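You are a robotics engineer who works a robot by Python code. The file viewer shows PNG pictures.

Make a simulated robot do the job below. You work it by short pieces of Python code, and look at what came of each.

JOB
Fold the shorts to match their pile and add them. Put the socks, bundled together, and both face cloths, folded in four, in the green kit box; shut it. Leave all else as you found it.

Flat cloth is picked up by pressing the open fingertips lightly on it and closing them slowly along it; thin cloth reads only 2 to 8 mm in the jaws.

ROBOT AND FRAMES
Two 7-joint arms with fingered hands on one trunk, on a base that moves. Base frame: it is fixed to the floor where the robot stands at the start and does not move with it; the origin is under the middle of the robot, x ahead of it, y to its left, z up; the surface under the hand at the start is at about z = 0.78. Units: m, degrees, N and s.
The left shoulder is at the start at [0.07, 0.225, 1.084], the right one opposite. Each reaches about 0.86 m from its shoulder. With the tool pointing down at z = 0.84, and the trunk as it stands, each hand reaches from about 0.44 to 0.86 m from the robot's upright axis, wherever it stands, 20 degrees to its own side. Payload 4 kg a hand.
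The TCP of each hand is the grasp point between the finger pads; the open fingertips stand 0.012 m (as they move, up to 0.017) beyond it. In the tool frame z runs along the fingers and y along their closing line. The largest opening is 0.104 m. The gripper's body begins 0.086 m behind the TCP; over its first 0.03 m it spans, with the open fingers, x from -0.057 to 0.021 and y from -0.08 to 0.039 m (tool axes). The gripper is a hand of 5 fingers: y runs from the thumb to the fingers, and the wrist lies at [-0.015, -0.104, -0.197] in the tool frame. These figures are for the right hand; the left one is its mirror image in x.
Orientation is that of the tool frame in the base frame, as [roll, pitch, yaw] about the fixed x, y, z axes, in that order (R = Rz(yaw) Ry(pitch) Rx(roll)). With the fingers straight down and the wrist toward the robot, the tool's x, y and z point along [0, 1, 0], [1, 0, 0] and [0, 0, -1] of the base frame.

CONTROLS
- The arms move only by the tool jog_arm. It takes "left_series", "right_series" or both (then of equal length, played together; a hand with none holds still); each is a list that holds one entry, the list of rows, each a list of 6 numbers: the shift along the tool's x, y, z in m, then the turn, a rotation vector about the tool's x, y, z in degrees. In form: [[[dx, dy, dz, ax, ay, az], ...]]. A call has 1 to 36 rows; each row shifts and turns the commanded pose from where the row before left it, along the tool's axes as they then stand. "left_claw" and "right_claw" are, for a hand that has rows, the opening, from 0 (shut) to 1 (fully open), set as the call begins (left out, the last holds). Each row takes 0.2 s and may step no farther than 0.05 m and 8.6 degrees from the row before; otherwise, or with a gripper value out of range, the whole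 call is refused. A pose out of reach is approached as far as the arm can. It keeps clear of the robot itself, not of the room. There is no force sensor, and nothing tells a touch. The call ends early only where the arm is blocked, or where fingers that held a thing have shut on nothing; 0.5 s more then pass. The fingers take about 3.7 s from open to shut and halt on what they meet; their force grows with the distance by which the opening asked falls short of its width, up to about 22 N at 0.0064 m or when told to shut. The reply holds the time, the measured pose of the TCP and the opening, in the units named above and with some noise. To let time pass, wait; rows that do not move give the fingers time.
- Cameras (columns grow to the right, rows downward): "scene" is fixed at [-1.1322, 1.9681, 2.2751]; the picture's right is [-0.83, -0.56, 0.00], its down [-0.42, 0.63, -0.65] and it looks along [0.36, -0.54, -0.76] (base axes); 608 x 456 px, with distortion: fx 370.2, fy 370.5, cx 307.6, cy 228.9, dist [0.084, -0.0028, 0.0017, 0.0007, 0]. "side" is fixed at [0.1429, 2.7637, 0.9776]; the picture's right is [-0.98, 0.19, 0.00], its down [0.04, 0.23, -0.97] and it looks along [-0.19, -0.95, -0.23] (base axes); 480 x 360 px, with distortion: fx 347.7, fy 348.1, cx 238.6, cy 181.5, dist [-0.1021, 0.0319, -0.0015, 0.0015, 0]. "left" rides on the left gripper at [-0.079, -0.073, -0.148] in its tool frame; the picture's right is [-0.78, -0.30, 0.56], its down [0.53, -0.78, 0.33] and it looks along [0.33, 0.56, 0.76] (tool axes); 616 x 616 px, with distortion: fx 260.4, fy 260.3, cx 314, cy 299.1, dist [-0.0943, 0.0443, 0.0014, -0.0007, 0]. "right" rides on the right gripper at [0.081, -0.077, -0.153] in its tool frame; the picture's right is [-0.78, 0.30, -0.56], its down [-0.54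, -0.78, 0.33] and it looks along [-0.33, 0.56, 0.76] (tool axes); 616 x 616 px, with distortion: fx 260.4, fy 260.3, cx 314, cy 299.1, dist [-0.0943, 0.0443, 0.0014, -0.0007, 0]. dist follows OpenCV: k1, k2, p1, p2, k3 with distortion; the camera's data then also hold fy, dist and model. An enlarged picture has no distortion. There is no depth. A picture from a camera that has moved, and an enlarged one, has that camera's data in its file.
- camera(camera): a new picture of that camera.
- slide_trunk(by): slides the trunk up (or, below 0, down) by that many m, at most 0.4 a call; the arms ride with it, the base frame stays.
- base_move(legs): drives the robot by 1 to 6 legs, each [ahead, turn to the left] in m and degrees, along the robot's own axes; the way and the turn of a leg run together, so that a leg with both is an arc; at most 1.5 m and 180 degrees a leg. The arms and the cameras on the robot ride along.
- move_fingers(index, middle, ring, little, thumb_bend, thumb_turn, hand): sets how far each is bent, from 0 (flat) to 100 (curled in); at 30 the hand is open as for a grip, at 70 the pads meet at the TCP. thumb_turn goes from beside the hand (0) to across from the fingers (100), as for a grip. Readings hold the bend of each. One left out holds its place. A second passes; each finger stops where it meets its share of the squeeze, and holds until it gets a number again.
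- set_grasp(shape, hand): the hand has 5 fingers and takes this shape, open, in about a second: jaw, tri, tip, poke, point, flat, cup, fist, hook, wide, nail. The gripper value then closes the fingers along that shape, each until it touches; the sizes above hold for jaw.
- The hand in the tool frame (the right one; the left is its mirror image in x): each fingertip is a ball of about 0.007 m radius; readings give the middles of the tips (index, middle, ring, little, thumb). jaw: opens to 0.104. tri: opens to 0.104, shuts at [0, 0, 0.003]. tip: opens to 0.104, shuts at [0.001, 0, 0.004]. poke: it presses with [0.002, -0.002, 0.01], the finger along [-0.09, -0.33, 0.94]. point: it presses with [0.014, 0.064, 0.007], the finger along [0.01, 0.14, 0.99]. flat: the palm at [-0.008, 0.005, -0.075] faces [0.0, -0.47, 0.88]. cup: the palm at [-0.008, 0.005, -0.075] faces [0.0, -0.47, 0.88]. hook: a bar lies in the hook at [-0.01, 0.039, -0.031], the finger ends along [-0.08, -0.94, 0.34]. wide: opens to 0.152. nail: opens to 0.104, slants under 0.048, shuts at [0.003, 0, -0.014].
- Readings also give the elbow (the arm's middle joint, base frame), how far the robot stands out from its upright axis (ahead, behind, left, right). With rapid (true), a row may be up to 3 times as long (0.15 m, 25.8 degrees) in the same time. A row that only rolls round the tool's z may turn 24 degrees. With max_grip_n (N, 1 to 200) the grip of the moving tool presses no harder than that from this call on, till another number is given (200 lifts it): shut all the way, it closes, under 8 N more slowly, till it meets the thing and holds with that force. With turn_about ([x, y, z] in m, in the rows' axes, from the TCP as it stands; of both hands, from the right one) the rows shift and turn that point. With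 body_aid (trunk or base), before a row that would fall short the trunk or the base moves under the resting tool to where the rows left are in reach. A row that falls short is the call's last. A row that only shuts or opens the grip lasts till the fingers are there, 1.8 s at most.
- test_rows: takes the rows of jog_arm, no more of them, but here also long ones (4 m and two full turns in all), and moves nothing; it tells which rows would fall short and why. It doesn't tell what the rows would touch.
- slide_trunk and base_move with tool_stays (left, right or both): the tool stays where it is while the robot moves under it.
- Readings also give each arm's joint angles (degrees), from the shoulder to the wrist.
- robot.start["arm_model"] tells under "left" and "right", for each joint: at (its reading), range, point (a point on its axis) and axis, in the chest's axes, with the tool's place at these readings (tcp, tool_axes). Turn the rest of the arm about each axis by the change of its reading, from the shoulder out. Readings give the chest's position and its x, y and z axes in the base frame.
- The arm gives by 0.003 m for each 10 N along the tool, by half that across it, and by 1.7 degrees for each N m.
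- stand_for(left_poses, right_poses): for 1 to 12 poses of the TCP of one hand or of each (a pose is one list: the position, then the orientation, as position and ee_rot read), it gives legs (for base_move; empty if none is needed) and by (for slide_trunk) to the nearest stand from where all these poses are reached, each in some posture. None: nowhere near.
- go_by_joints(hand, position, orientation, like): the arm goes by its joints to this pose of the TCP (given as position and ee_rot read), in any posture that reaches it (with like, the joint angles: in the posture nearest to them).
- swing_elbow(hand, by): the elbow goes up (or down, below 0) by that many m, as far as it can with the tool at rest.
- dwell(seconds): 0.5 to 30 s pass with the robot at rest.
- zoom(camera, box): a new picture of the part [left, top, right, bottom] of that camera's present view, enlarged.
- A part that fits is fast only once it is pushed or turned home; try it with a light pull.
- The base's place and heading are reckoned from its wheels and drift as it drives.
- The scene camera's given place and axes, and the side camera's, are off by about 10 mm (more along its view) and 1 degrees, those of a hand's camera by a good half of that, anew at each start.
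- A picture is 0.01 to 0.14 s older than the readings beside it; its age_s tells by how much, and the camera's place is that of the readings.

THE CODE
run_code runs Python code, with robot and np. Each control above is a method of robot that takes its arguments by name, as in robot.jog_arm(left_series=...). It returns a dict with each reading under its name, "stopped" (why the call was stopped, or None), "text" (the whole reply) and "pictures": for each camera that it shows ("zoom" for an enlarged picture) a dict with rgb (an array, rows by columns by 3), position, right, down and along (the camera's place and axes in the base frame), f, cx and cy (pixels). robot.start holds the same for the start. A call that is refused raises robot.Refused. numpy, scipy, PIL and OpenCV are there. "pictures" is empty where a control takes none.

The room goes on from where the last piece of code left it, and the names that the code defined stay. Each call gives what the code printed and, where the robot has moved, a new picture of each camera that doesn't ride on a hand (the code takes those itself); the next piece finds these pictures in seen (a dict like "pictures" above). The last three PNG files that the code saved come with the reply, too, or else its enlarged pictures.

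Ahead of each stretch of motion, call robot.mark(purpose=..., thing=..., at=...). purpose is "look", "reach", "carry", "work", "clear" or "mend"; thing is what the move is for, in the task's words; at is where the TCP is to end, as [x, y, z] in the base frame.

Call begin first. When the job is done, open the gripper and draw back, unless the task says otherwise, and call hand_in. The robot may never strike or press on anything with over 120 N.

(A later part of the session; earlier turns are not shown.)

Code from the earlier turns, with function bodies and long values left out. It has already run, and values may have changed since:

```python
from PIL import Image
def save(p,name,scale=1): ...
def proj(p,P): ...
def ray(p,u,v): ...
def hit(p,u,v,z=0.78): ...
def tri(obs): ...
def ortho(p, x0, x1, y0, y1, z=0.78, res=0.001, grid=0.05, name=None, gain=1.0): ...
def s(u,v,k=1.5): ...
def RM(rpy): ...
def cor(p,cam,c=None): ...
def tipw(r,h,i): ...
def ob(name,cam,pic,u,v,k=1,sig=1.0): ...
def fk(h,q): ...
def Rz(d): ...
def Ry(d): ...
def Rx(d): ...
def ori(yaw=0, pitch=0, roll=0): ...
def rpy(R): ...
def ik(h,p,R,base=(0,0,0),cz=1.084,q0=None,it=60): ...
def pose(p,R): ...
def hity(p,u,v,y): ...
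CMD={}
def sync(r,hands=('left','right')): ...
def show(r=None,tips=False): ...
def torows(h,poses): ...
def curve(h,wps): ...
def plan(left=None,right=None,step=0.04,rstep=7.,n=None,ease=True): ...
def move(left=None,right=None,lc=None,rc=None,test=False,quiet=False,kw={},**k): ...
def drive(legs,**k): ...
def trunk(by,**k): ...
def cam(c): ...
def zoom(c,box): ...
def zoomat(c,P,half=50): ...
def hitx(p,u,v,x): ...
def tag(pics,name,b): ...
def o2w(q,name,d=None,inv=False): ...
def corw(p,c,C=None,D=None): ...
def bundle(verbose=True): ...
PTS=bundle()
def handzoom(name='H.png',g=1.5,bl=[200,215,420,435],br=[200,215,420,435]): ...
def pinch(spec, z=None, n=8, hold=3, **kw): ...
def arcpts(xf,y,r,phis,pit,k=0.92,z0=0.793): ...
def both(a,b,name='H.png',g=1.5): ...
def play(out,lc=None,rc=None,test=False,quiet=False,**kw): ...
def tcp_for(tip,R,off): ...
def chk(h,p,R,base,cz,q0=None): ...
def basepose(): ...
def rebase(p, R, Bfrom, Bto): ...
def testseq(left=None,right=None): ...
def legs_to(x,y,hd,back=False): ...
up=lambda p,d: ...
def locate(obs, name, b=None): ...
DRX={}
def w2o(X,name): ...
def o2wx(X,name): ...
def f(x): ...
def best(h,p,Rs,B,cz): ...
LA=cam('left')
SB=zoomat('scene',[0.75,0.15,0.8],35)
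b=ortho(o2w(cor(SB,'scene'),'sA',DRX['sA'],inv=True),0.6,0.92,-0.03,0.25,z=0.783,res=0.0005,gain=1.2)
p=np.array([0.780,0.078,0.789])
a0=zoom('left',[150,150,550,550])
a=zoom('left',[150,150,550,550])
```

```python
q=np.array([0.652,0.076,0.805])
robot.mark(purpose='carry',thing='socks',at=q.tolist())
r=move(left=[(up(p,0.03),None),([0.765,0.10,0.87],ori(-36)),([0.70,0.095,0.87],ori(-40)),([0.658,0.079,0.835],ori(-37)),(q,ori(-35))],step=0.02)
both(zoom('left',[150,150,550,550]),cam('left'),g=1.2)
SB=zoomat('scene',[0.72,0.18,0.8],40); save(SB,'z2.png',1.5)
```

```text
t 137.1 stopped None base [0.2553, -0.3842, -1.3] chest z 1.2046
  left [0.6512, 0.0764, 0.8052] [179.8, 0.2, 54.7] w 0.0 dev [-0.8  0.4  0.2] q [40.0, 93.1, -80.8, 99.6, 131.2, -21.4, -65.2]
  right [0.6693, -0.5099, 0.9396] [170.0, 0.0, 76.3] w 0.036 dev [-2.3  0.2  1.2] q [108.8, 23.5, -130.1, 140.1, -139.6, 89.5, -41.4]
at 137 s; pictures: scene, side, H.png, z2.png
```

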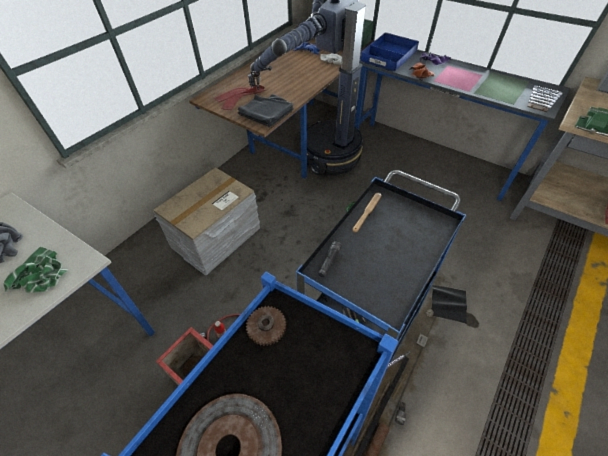

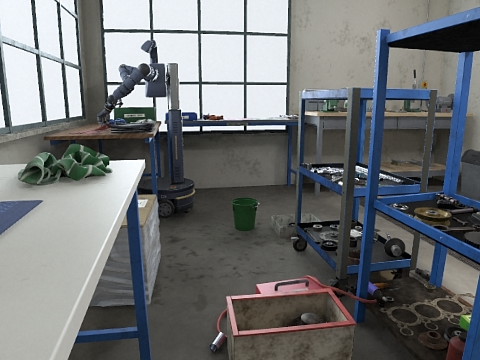

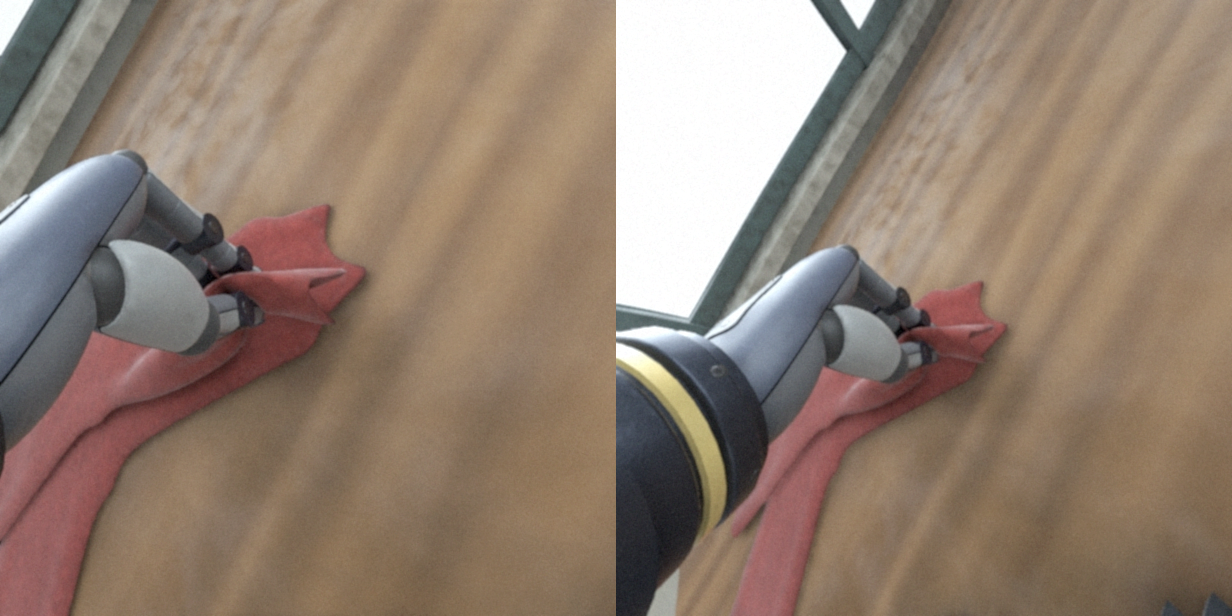

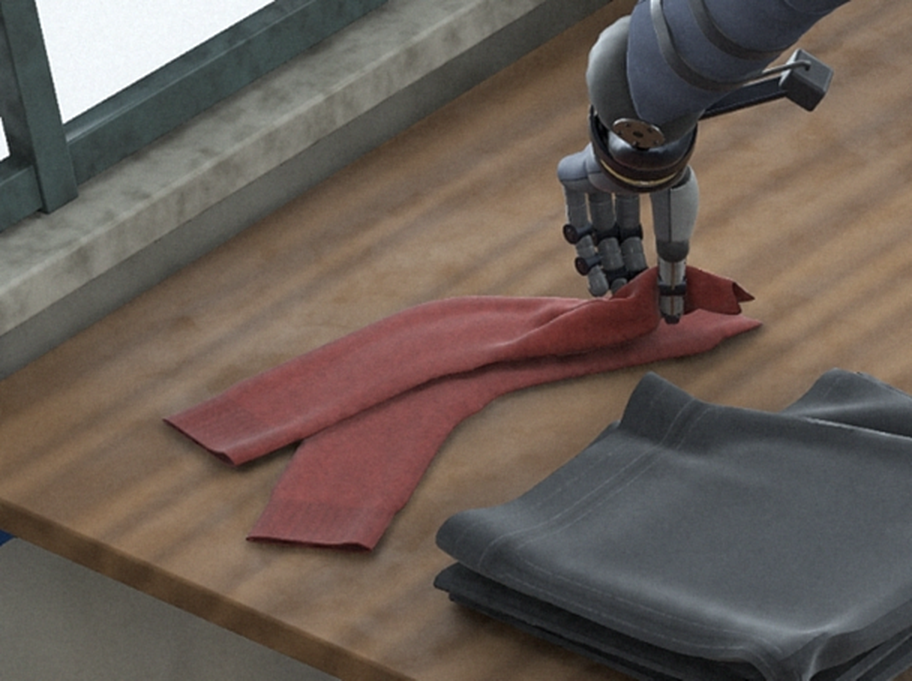

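```python
def sc(p,st): return o2w(cor(p,'scene'),st,DRX[st],inv=True)
ortho(sc(SB,'sA'),0.55,0.95,-0.03,0.47,z=0.784,res=0.0006,gain=1.2,name='oS.png');
```

```text
at 137 s; pictures: oS.png
```

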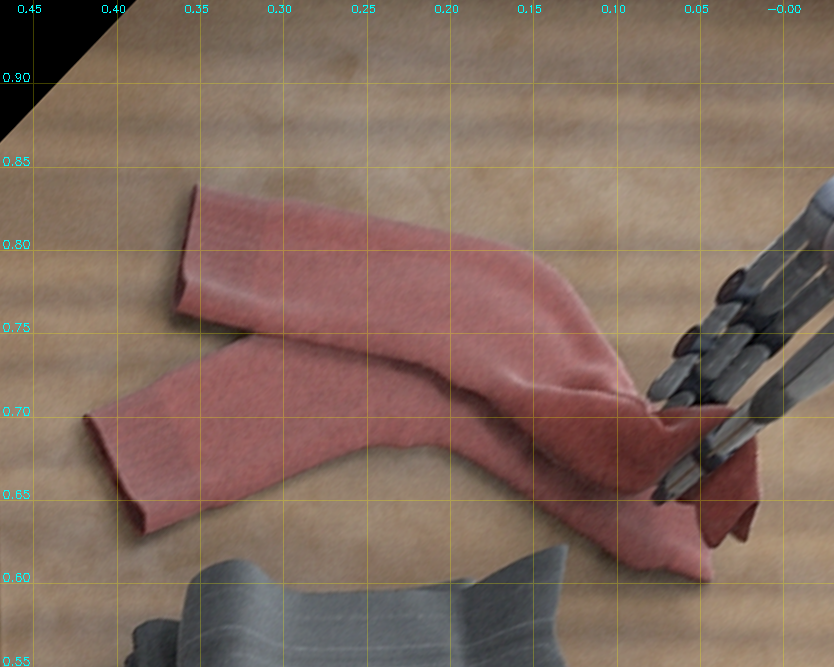

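```python
p=np.array([0.795,0.318,0.790]); Y=18
wl=[(up(q,0.002),None),(up(q,0.004),None),(up(q,0.05),ori(-33)),([0.73,0.21,0.87],ori(-5)),(up(p,0.045),ori(Y,1))]
wl3=[([0.775,0.275,0.87],ori(Y+5)),([0.735,0.24,0.95],ori(Y+18)),([0.71,0.29,0.90],ori(Y+28)),([0.679,0.367,0.807],ori(Y+30))]
t=move(left=wl+[(p,None)]+wl3,test=True)
if 'every row is in reach' in t:
    robot.mark(purpose='reach',thing='socks',at=p.tolist())
    a=plan(left=wl[:2],n=5,ease=False); keep=dict(CMD); CMD['left']=a['left'][-1]; b=plan(left=wl[2:],step=0.03); CMD.update(keep)
    r=play({'left':a['left']+b['left']},lc=0.58)
    LA=cam('left'); save(LA,'L.png',1.2)
    ortho(cor(LA,'left'),0.55,0.95,-0.03,0.47,z=0.784,res=0.0006,gain=1.2,name='oL.png');
```

```text
every row is in reach
left fingertips at the last pose, as now bent (base frame): [[0.686, 0.365, 0.803], [0.669, 0.376, 0.803], [0.659, 0.385, 0.807], [0.649, 0.397, 0.819], [0.671, 0.358, 0.803]]
t 142.0 stopped None base [0.2553, -0.3842, -1.3] chest z 1.204
  left [0.7943, 0.3183, 0.8348] [178.9, 0.1, 107.8] w 0.0606 dev [-0.7  0.3 -0.2] q [51.6, 71.0, -69.0, 44.5, 104.9, -33.6, -18.2]
  right [0.6694, -0.51, 0.9395] [170.0, 0.0, 76.3] w 0.036 dev [-2.2  0.1  1.1] q [108.9, 23.5, -130.0, 140.1, -139.5, 89.5, -41.4]
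at 142 s; pictures: scene, side, L.png, oL.png
```

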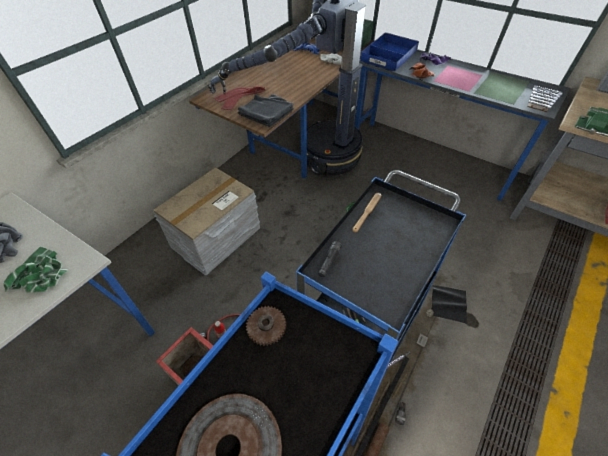

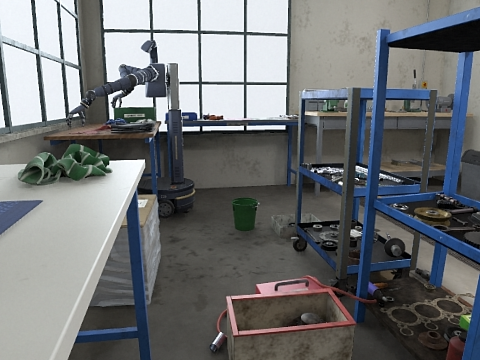

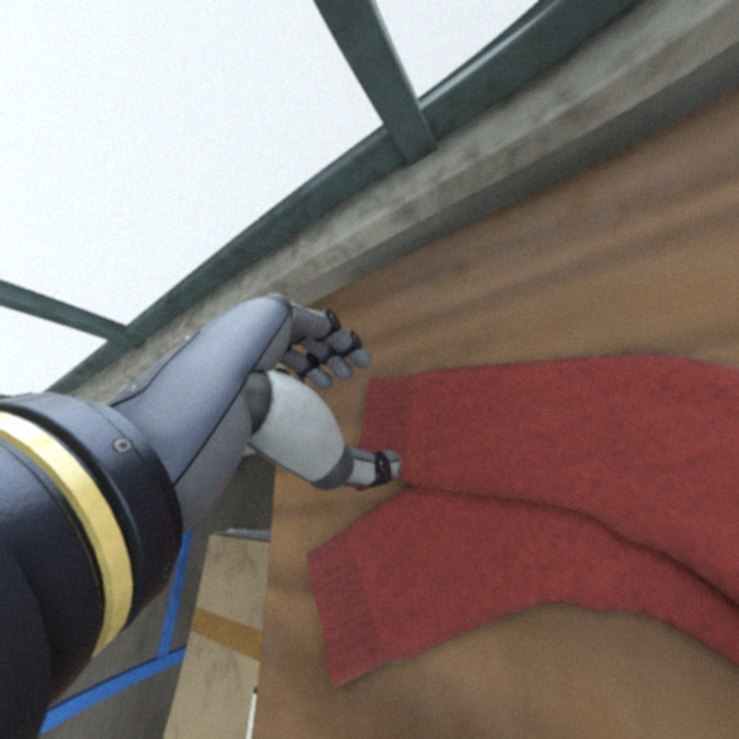

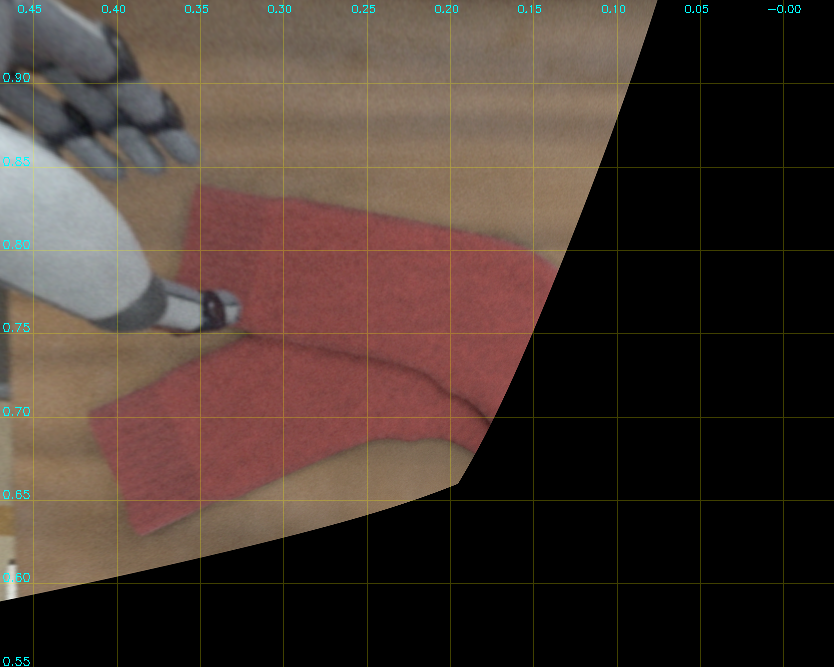

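```python
p=np.array([0.800,0.319,0.7895])
r=move(left=[(up(p,0.012),None),(p,None)],n=5,quiet=True); show(tips=True)
a0=zoom('left',[150,150,550,550])
robot.mark(purpose='work',thing='socks',at=p.tolist())
r=pinch({'left':-0.004},n=8,hold=5); show(tips=True)
a=zoom('left',[150,150,550,550]); both(a0,a,g=1.2)
```

```text
t 143.3 stopped None base [0.2553, -0.3842, -1.3] chest z 1.2042
  left [0.7994, 0.3194, 0.7931] [178.9, 0.0, 107.9] w 0.0603 dev [-0.6  0.4  3.6] q [48.5, 63.1, -64.6, 32.2, 109.9, -32.9, -28.8]
     [47.0, 47.0, 47.0, 47.0, 47.0, 100.0] [[-0.0063, 0.0371, 0.0042], [0.0109, 0.0373, 0.0036], [0.0269, 0.0377, 0.0003], [0.0422, 0.0393, -0.0119], [-0.0001, -0.0378, 0.0032]]
  right [0.6687, -0.5112, 0.9396] [170.0, 0.0, 76.3] w 0.036 dev [-2.9 -1.1  1.2] q [108.8, 23.5, -130.1, 140.1, -139.5, 89.5, -41.4]
     [56.0, 56.0, 56.0, 56.0, 56.0, 100.0] [[0.0055, 0.0249, 0.0039], [-0.0106, 0.0258, 0.0037], [-0.0282, 0.0253, 0.0011], [-0.0418, 0.0281, -0.0117], [0.0007, -0.0271, 0.0026]]
t 148.5 stopped None base [0.2553, -0.3842, -1.3] chest z 1.204
  left [0.7966, 0.3182, 0.792] [178.7, 0.0, 107.8] w 0.0 dev [0.4 0.4 2.5] q [47.3, 64.6, -65.0, 35.2, 109.6, -31.7, -27.0]
     [71.0, 72.0, 72.0, 72.0, 62.0, 100.0] [[-0.0067, -0.0016, 0.0028], [0.0096, -0.0014, 0.0032], [0.0271, 0.0004, 0.0017], [0.0423, 0.0021, -0.0119], [-0.0002, -0.0161, 0.0022]]
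  right [0.6691, -0.5103, 0.9396] [170.0, 0.0, 76.3] w 0.036 dev [-2.5 -0.2  1.2] q [108.9, 23.5, -130.0, 140.1, -139.5, 89.5, -41.4]
     [56.0, 56.0, 56.0, 56.0, 56.0, 100.0] [[0.0055, 0.0249, 0.0039], [-0.0106, 0.0258, 0.0037], [-0.0282, 0.0253, 0.0011], [-0.0418, 0.0281, -0.0117], [0.0007, -0.0271, 0.0026]]
at 149 s; pictures: scene, side, H.png
```

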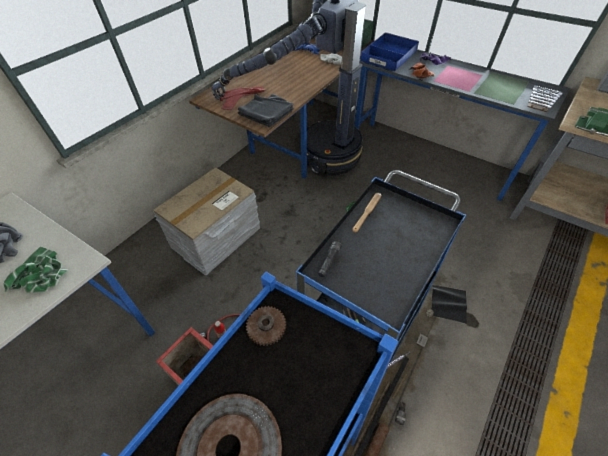

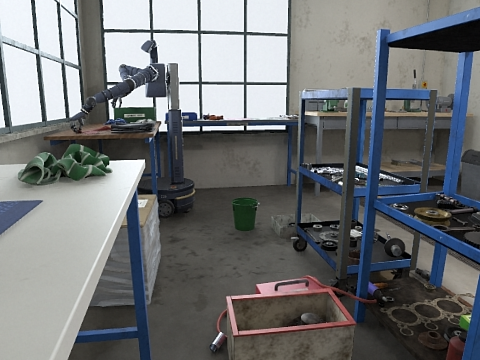

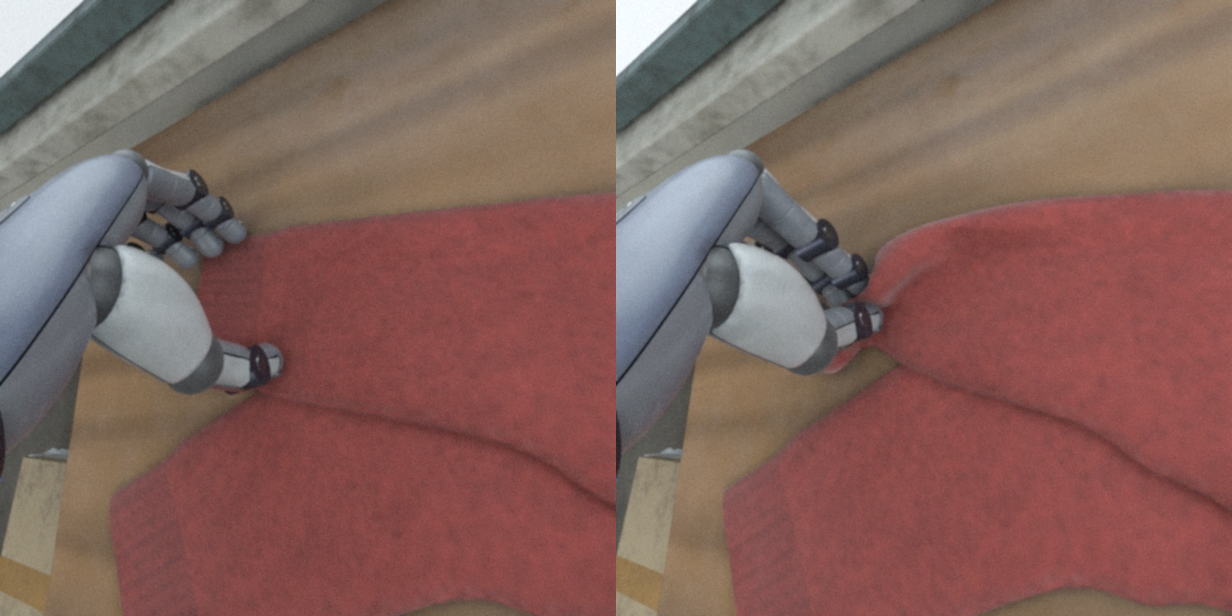

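```python
robot.mark(purpose='carry',thing='socks',at=[0.679,0.367,0.807])
r=move(left=[([0.793,0.312,0.815],None),([0.775,0.275,0.875],ori(Y+5)),([0.74,0.245,0.94],ori(Y+18))],step=0.02)
SB=zoomat('scene',[0.72,0.2,0.83],40); save(SB,'z2.png',1.5); save(cam('left'),'L.png')
```

```text
t 151.2 stopped None base [0.2553, -0.3842, -1.3] chest z 1.2041
  left [0.7392, 0.2456, 0.9401] [179.9, 0.3, 126.0] w 0.0 dev [-0.8  0.6  0.1] q [59.8, 92.5, -72.9, 90.1, 64.2, -48.2, 47.7]
  right [0.6693, -0.5099, 0.9395] [170.0, 0.1, 76.3] w 0.036 dev [-2.3  0.2  1.1] q [108.9, 23.5, -130.0, 140.1, -139.5, 89.5, -41.4]
at 152 s; pictures: scene, side, z2.png, L.png
```

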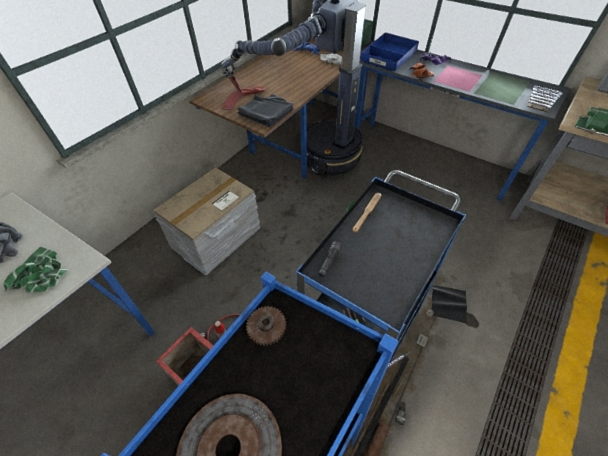

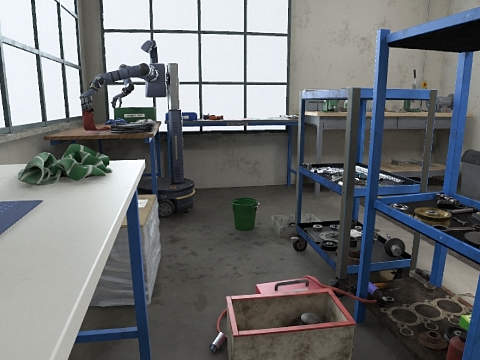

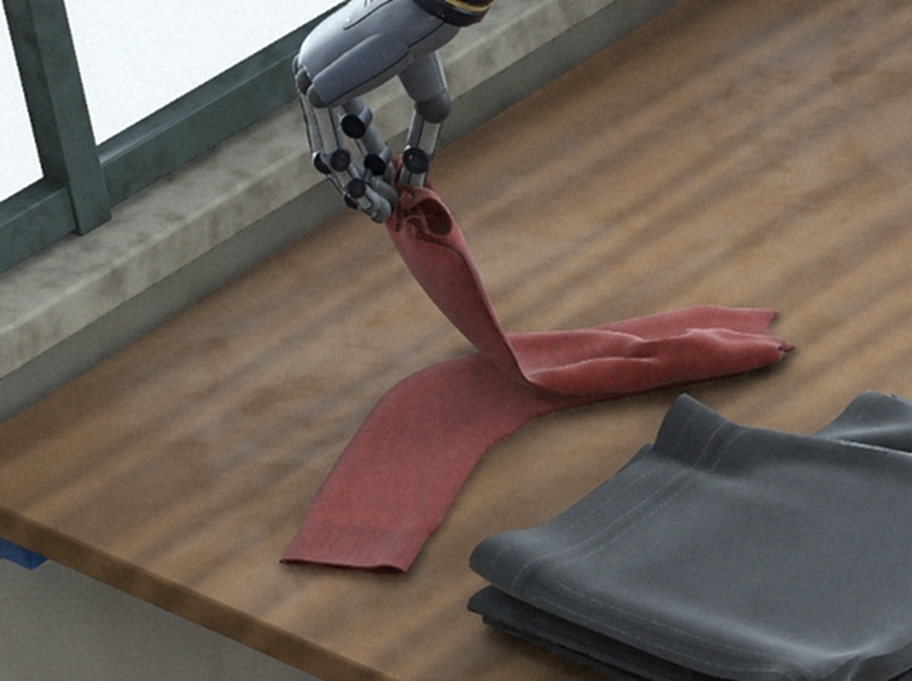

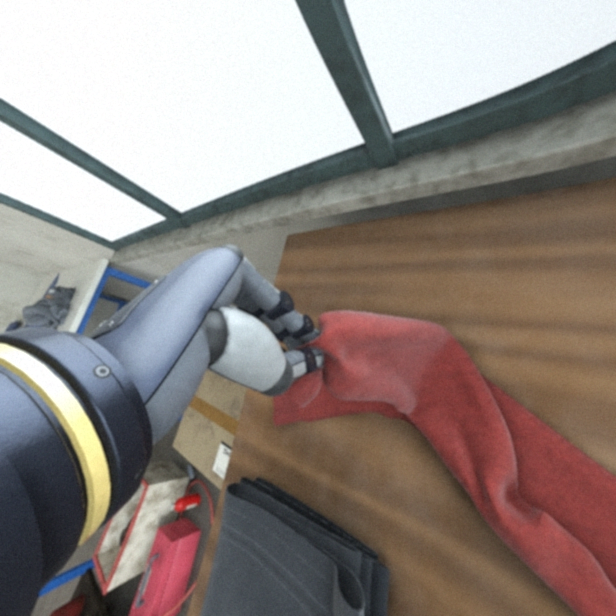

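```python
q=np.array([0.680,0.366,0.806])
r=move(left=[([0.712,0.295,0.897],ori(Y+26)),([0.688,0.347,0.84],ori(Y+30)),(q,ori(Y+30))],step=0.02)
SB=zoomat('scene',[0.72,0.2,0.8],40); save(SB,'z2.png',1.5)
ortho(sc(SB,'sA'),0.55,0.95,-0.03,0.47,z=0.787,res=0.0006,gain=1.2,name='oS.png');
LA=cam('left'); ortho(cor(LA,'left'),0.55,0.95,-0.03,0.47,z=0.787,res=0.0006,gain=1.2,name='oL.png');
```

```text
t 155.0 stopped None base [0.2553, -0.3842, -1.3] chest z 1.2041
  left [0.6801, 0.3661, 0.8063] [179.9, 0.1, 137.9] w 0.0 dev [0.1 0.1 0.3] q [46.3, 84.8, -83.1, 62.4, 73.4, -24.4, 47.2]
  right [0.6693, -0.5099, 0.9395] [170.0, 0.1, 76.3] w 0.036 dev [-2.3  0.2  1.1] q [108.9, 23.5, -130.1, 140.1, -139.5, 89.5, -41.4]
at 155 s; pictures: scene, side, z2.png, oS.png, oL.png
```

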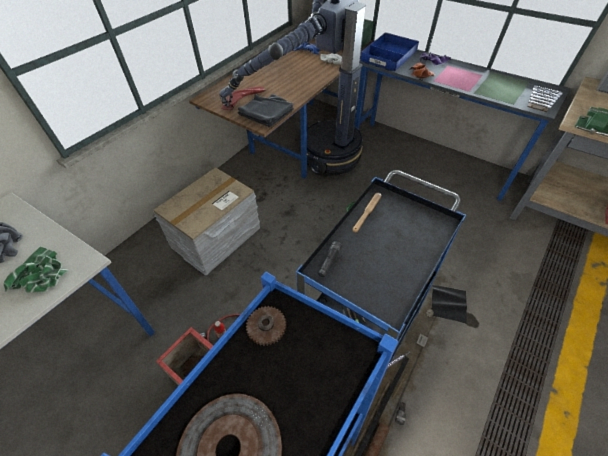

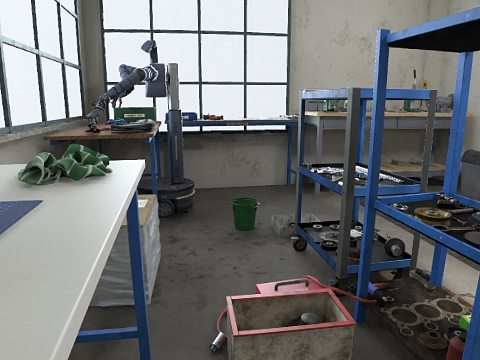

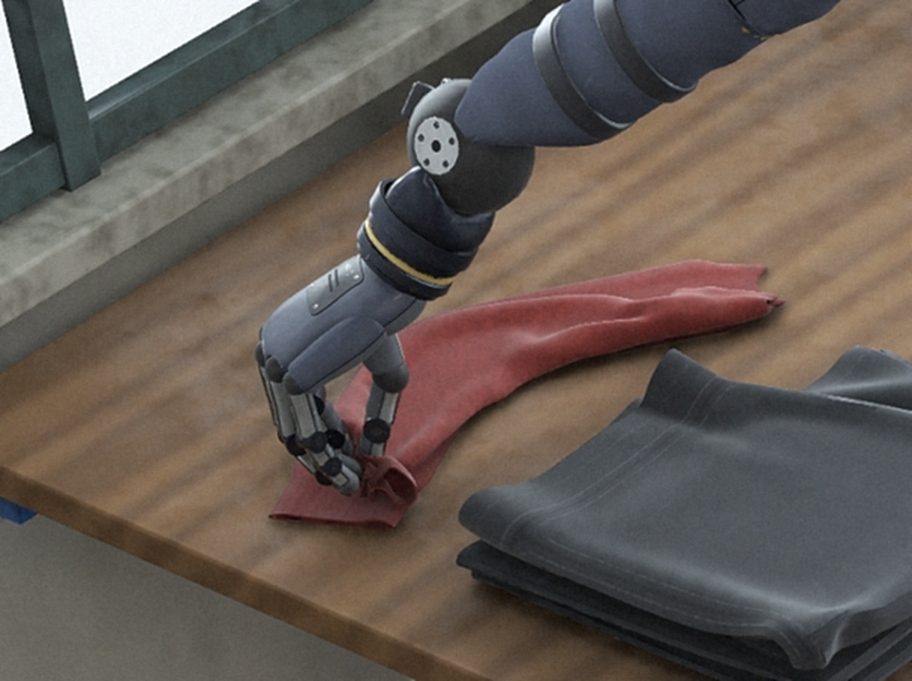

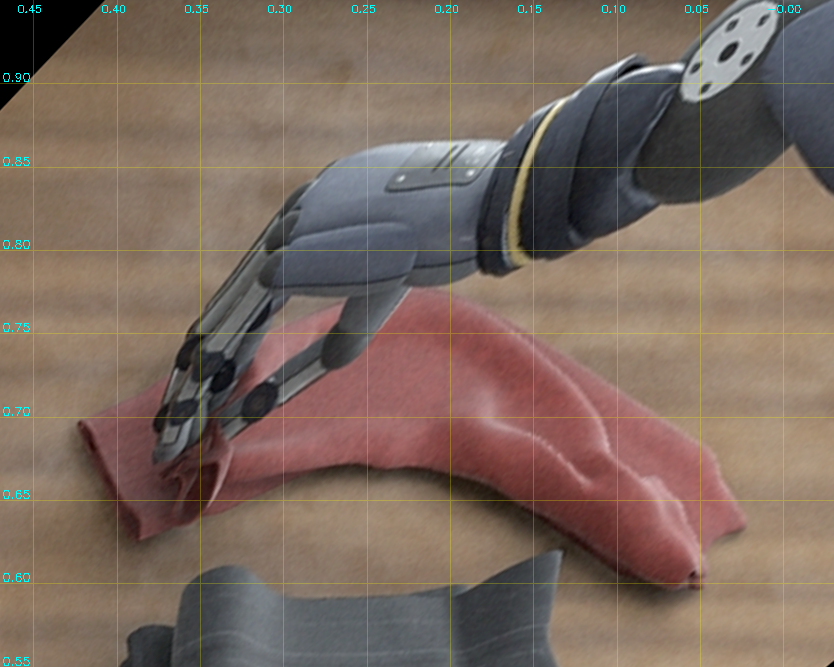

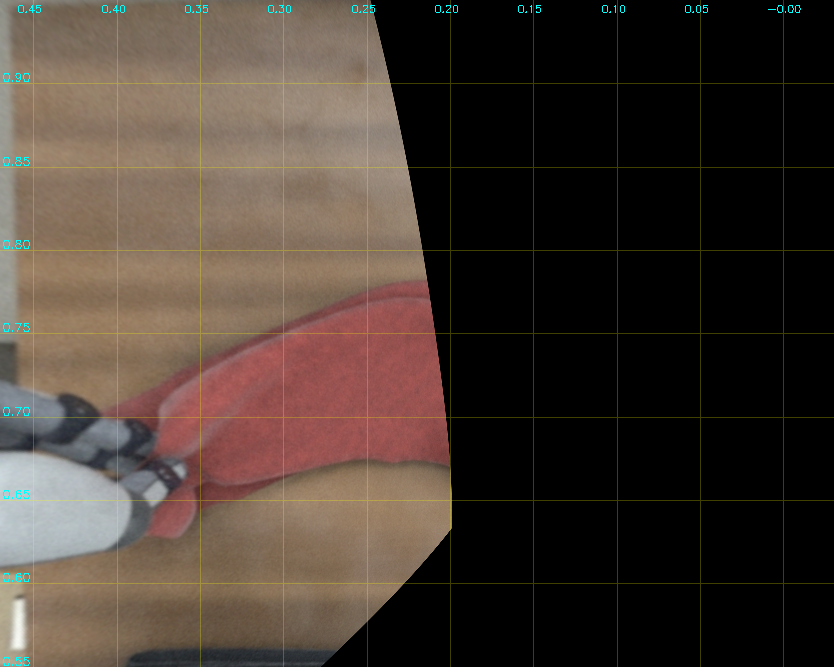

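```python
def chain(parts):
    keep=dict(CMD); out={}
    for kw in parts:
        a=plan(**kw)
        for h in a: out.setdefault(h,[]); out[h]+=a[h]; CMD[h]=a[h][-1]
    CMD.update(keep); return out
p=np.array([0.730,0.212,0.7935])
o=chain([dict(left=[(up(q,0.001),None),(up(q,0.004),None)],n=5,ease=False),dict(left=[(up(q,0.045),ori(52)),([0.71,0.28,0.86],ori(72)),(up(p,0.04),ori(90,1))],step=0.025)])
t=play(o,test=True)
if 'every row is in reach' in t:
    robot.mark(purpose='reach',thing='socks',at=p.tolist())
    r=play(o,lc=0.62)
    SB=zoomat('scene',[0.72,0.2,0.8],40); save(SB,'z2.png',1.5)
    LA=cam('left'); ortho(cor(LA,'left'),0.55,0.95,-0.03,0.47,z=0.787,res=0.0006,gain=1.2,name='oL.png');
```

```text
every row is in reach
left fingertips at the last pose, as now bent (base frame): [[0.735, 0.21, 0.831], [0.719, 0.21, 0.831], [0.702, 0.212, 0.833], [0.686, 0.214, 0.846], [0.729, 0.197, 0.832]]
t 159.3 stopped None base [0.2553, -0.3842, -1.3] chest z 1.2041
  left [0.7297, 0.212, 0.8342] [178.9, 0.2, -179.8] w 0.0645 dev [-0.3 -0.   0.7] q [57.3, 74.0, -79.8, 85.5, 45.0, -80.5, 114.0]
  right [0.6695, -0.5099, 0.9394] [170.0, 0.1, 76.3] w 0.036 dev [-2.1  0.2  1. ] q [108.9, 23.5, -130.1, 140.1, -139.5, 89.5, -41.4]
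at 159 s; pictures: scene, side, z2.png, oL.png
```

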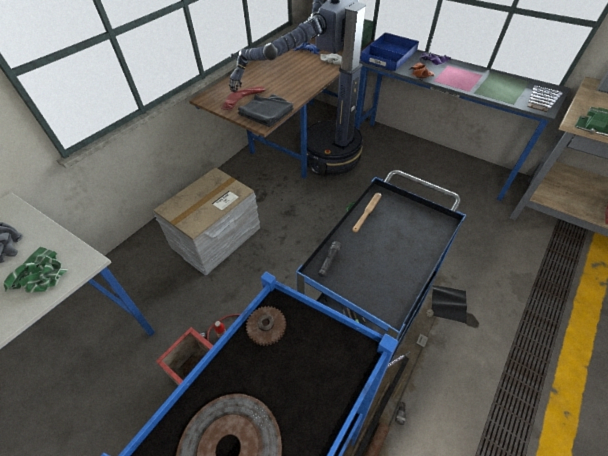

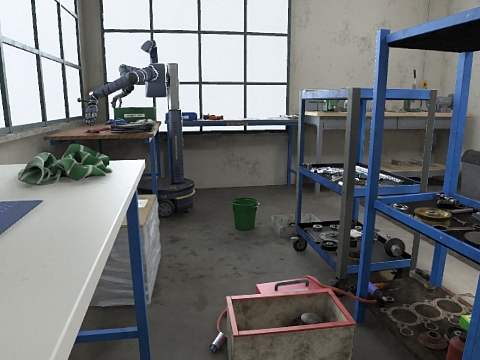

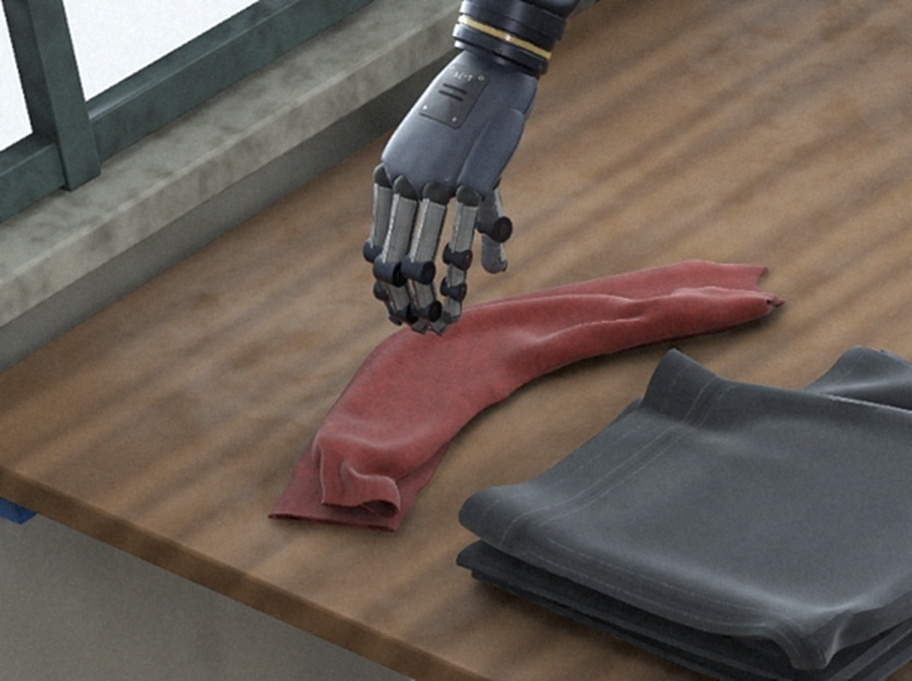

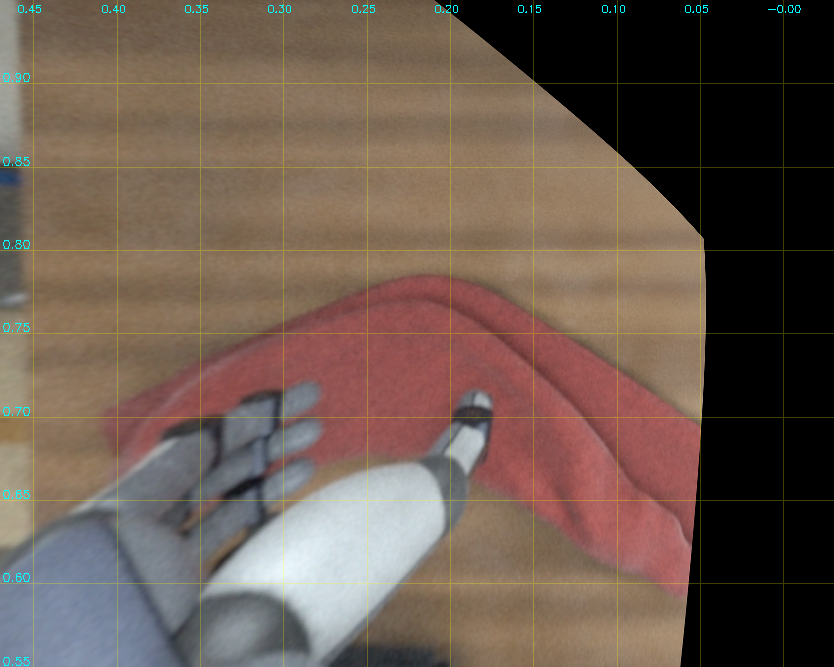

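```python
p=np.array([0.728,0.212,0.7935])
r=move(left=[(up(p,0.012),None),(p,None)],n=5,quiet=True); show(tips=True)
robot.mark(purpose='work',thing='socks',at=up(p,0.25).tolist())
r=pinch({'left':0},n=8,hold=6); show(tips=True)
a0=zoom('left',[150,150,550,550])
r=move(left=[(up(p,0.08),None)],step=0.016)
both(a0,cam('left'),g=1.2)
SB=zoomat('scene',[0.72,0.2,0.83],40); save(SB,'z2.png',1.5)
save(zoomat('side',[0.72,0.2,0.84],35),'z1.png',1.5)
```

```text
t 160.6 stopped None base [0.2553, -0.3842, -1.3] chest z 1.2042
  left [0.728, 0.212, 0.795] [178.9, 0.2, 180.0] w 0.0645 dev [0.  0.  1.5] q [53.5, 71.1, -80.7, 81.4, 43.4, -76.1, 116.1]
     [45.0, 45.0, 46.0, 46.0, 45.0, 99.0] [[-0.0056, 0.0403, 0.0038], [0.011, 0.0394, 0.0045], [0.028, 0.0402, -0.0001], [0.0431, 0.0427, -0.0123], [-0.0005, -0.0413, 0.0028]]
  right [0.6693, -0.5102, 0.9396] [170.0, 0.0, 76.3] w 0.036 dev [-2.3 -0.1  1.2] q [108.9, 23.5, -130.1, 140.1, -139.5, 89.5, -41.4]
     [56.0, 56.0, 56.0, 56.0, 56.0, 100.0] [[0.0055, 0.0249, 0.0039], [-0.0106, 0.0258, 0.0037], [-0.0282, 0.0253, 0.0011], [-0.0418, 0.0281, -0.0117], [0.0007, -0.0271, 0.0026]]
t 166.3 stopped None base [0.2553, -0.3842, -1.3] chest z 1.2041
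  left [0.7282, 0.2117, 0.796] [178.9, 0.3, 180.0] w 0.0 dev [ 0.2 -0.3  2.5] q [53.5, 71.1, -80.7, 81.4, 43.4, -76.2, 116.1]
     [67.0, 70.0, 71.0, 72.0, 68.0, 100.0] [[-0.0059, 0.0057, 0.0047], [0.0119, 0.0065, 0.0045], [0.0282, 0.0005, -0.0001], [0.0435, 0.0021, -0.0117], [-0.0006, -0.0134, 0.0044]]
  right [0.669, -0.5105, 0.9396] [170.0, 0.0, 76.3] w 0.036 dev [-2.6 -0.4  1.2] q [108.9, 23.5, -130.1, 140.1, -139.5, 89.5, -41.4]
     [56.0, 56.0, 56.0, 56.0, 56.0, 100.0] [[0.0055, 0.0249, 0.0039], [-0.0106, 0.0258, 0.0037], [-0.0282, 0.0253, 0.0011], [-0.0418, 0.0281, -0.0117], [0.0007, -0.0271, 0.0026]]
t 167.9 stopped None base [0.2553, -0.3842, -1.3] chest z 1.2041
  left [0.7277, 0.2117, 0.8737] [179.0, 0.2, 180.0] w 0.0 dev [-0.3 -0.3  0.2] q [58.6, 76.8, -75.8, 89.4, 46.1, -85.1, 110.9]
  right [0.6694, -0.5099, 0.9395] [170.0, 0.1, 76.3] w 0.036 dev [-2.2  0.2  1.1] q [108.9, 23.5, -130.0, 140.1, -139.5, 89.5, -41.4]
at 168 s; pictures: scene, side, H.png, z2.png, z1.png
```

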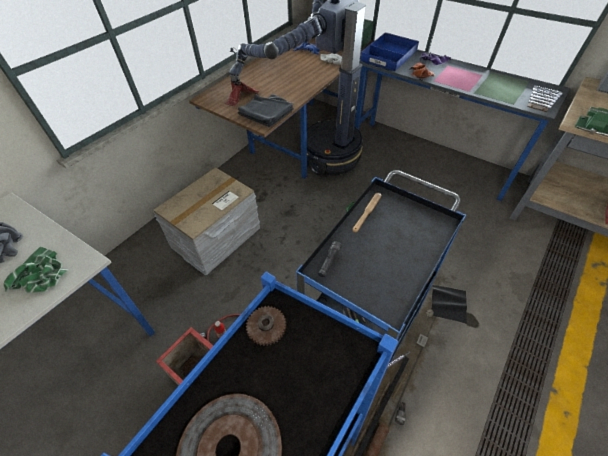

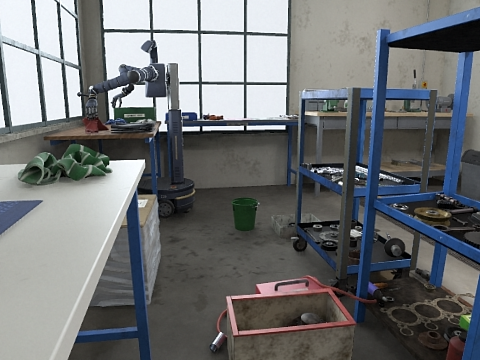

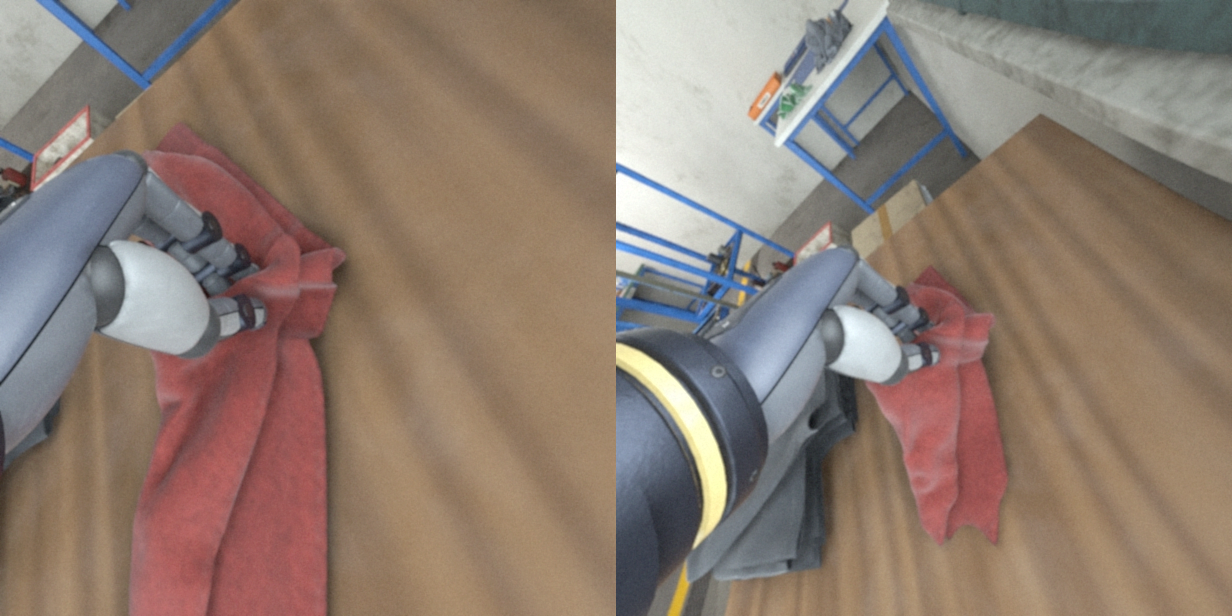

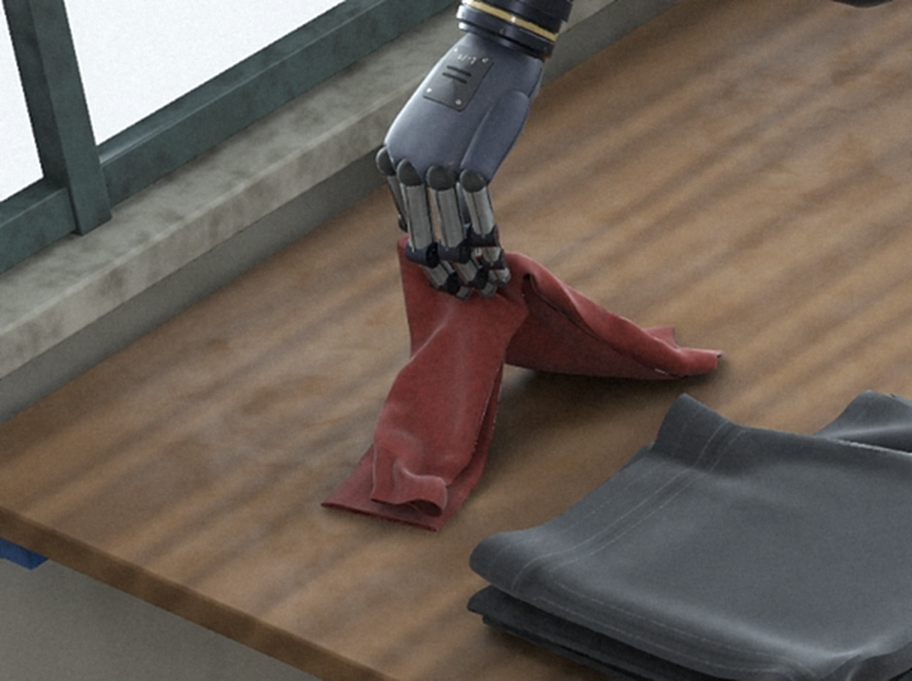

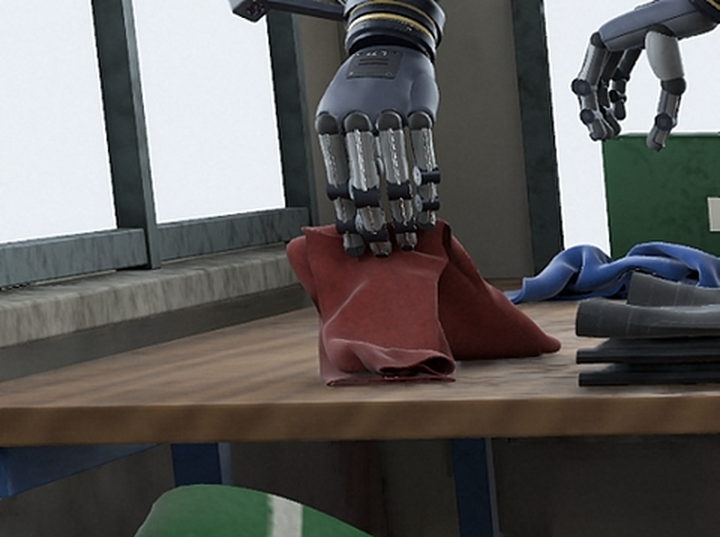

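```python
wl=[([0.735,0.205,0.96],ori(88,2)),([0.76,0.12,1.035],ori(65,6)),([0.83,-0.07,1.04],ori(22,10)),([0.87,-0.20,1.04],ori(0,12))]
t=move(left=wl,test=True,step=0.03,rstep=6)
if 'every row is in reach' in t:
    robot.mark(purpose='carry',thing='socks',at=[0.65,-0.2,1.04])
    r=move(left=wl,step=0.03,rstep=6)
    r=drive([[-0.22,0]])
    SB=zoomat('scene',[0.65,-0.2,0.92],40); save(SB,'z2.png',1.5)
    save(zoomat('side',[0.65,-0.2,0.93],35),'z1.png',1.5)
    LB=cam('left');RB=cam('right'); both(LB,RB,g=1.3)
```

```text
every row is in reach
left fingertips at the last pose, as now bent (base frame): [[0.876, -0.206, 1.037], [0.876, -0.188, 1.037], [0.869, -0.172, 1.041], [0.868, -0.157, 1.053], [0.857, -0.201, 1.034]]
t 173.3 stopped None base [0.2553, -0.3842, -1.3] chest z 1.2021
  left [0.8689, -0.1998, 1.0408] [168.1, 0.0, 89.9] w 0.0 dev [-1.1  0.2  0.8] q [78.5, 49.5, -73.8, 111.0, 42.8, -75.4, 63.0]
  right [0.6694, -0.5099, 0.9395] [170.0, 0.0, 76.3] w 0.036 dev [-2.2  0.2  1.1] q [109.2, 23.6, -129.8, 140.2, -139.1, 89.5, -41.6]
t 175.7 stopped None base [0.0392, -0.3795, -1.0] chest z 1.2022
  left [0.6489, -0.1982, 1.042] [168.0, 0.1, 89.7] w 0.0 dev [0. 0. 0.] q [78.5, 49.5, -73.7, 111.1, 42.7, -75.5, 63.1]
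  right [0.4482, -0.5068, 0.9401] [170.0, 0.0, 76.0] w 0.036 dev [0. 0. 0.] q [109.2, 23.6, -129.8, 140.2, -139.1, 89.5, -41.6]
at 179 s; pictures: scene, side, z2.png, z1.png, H.png
```

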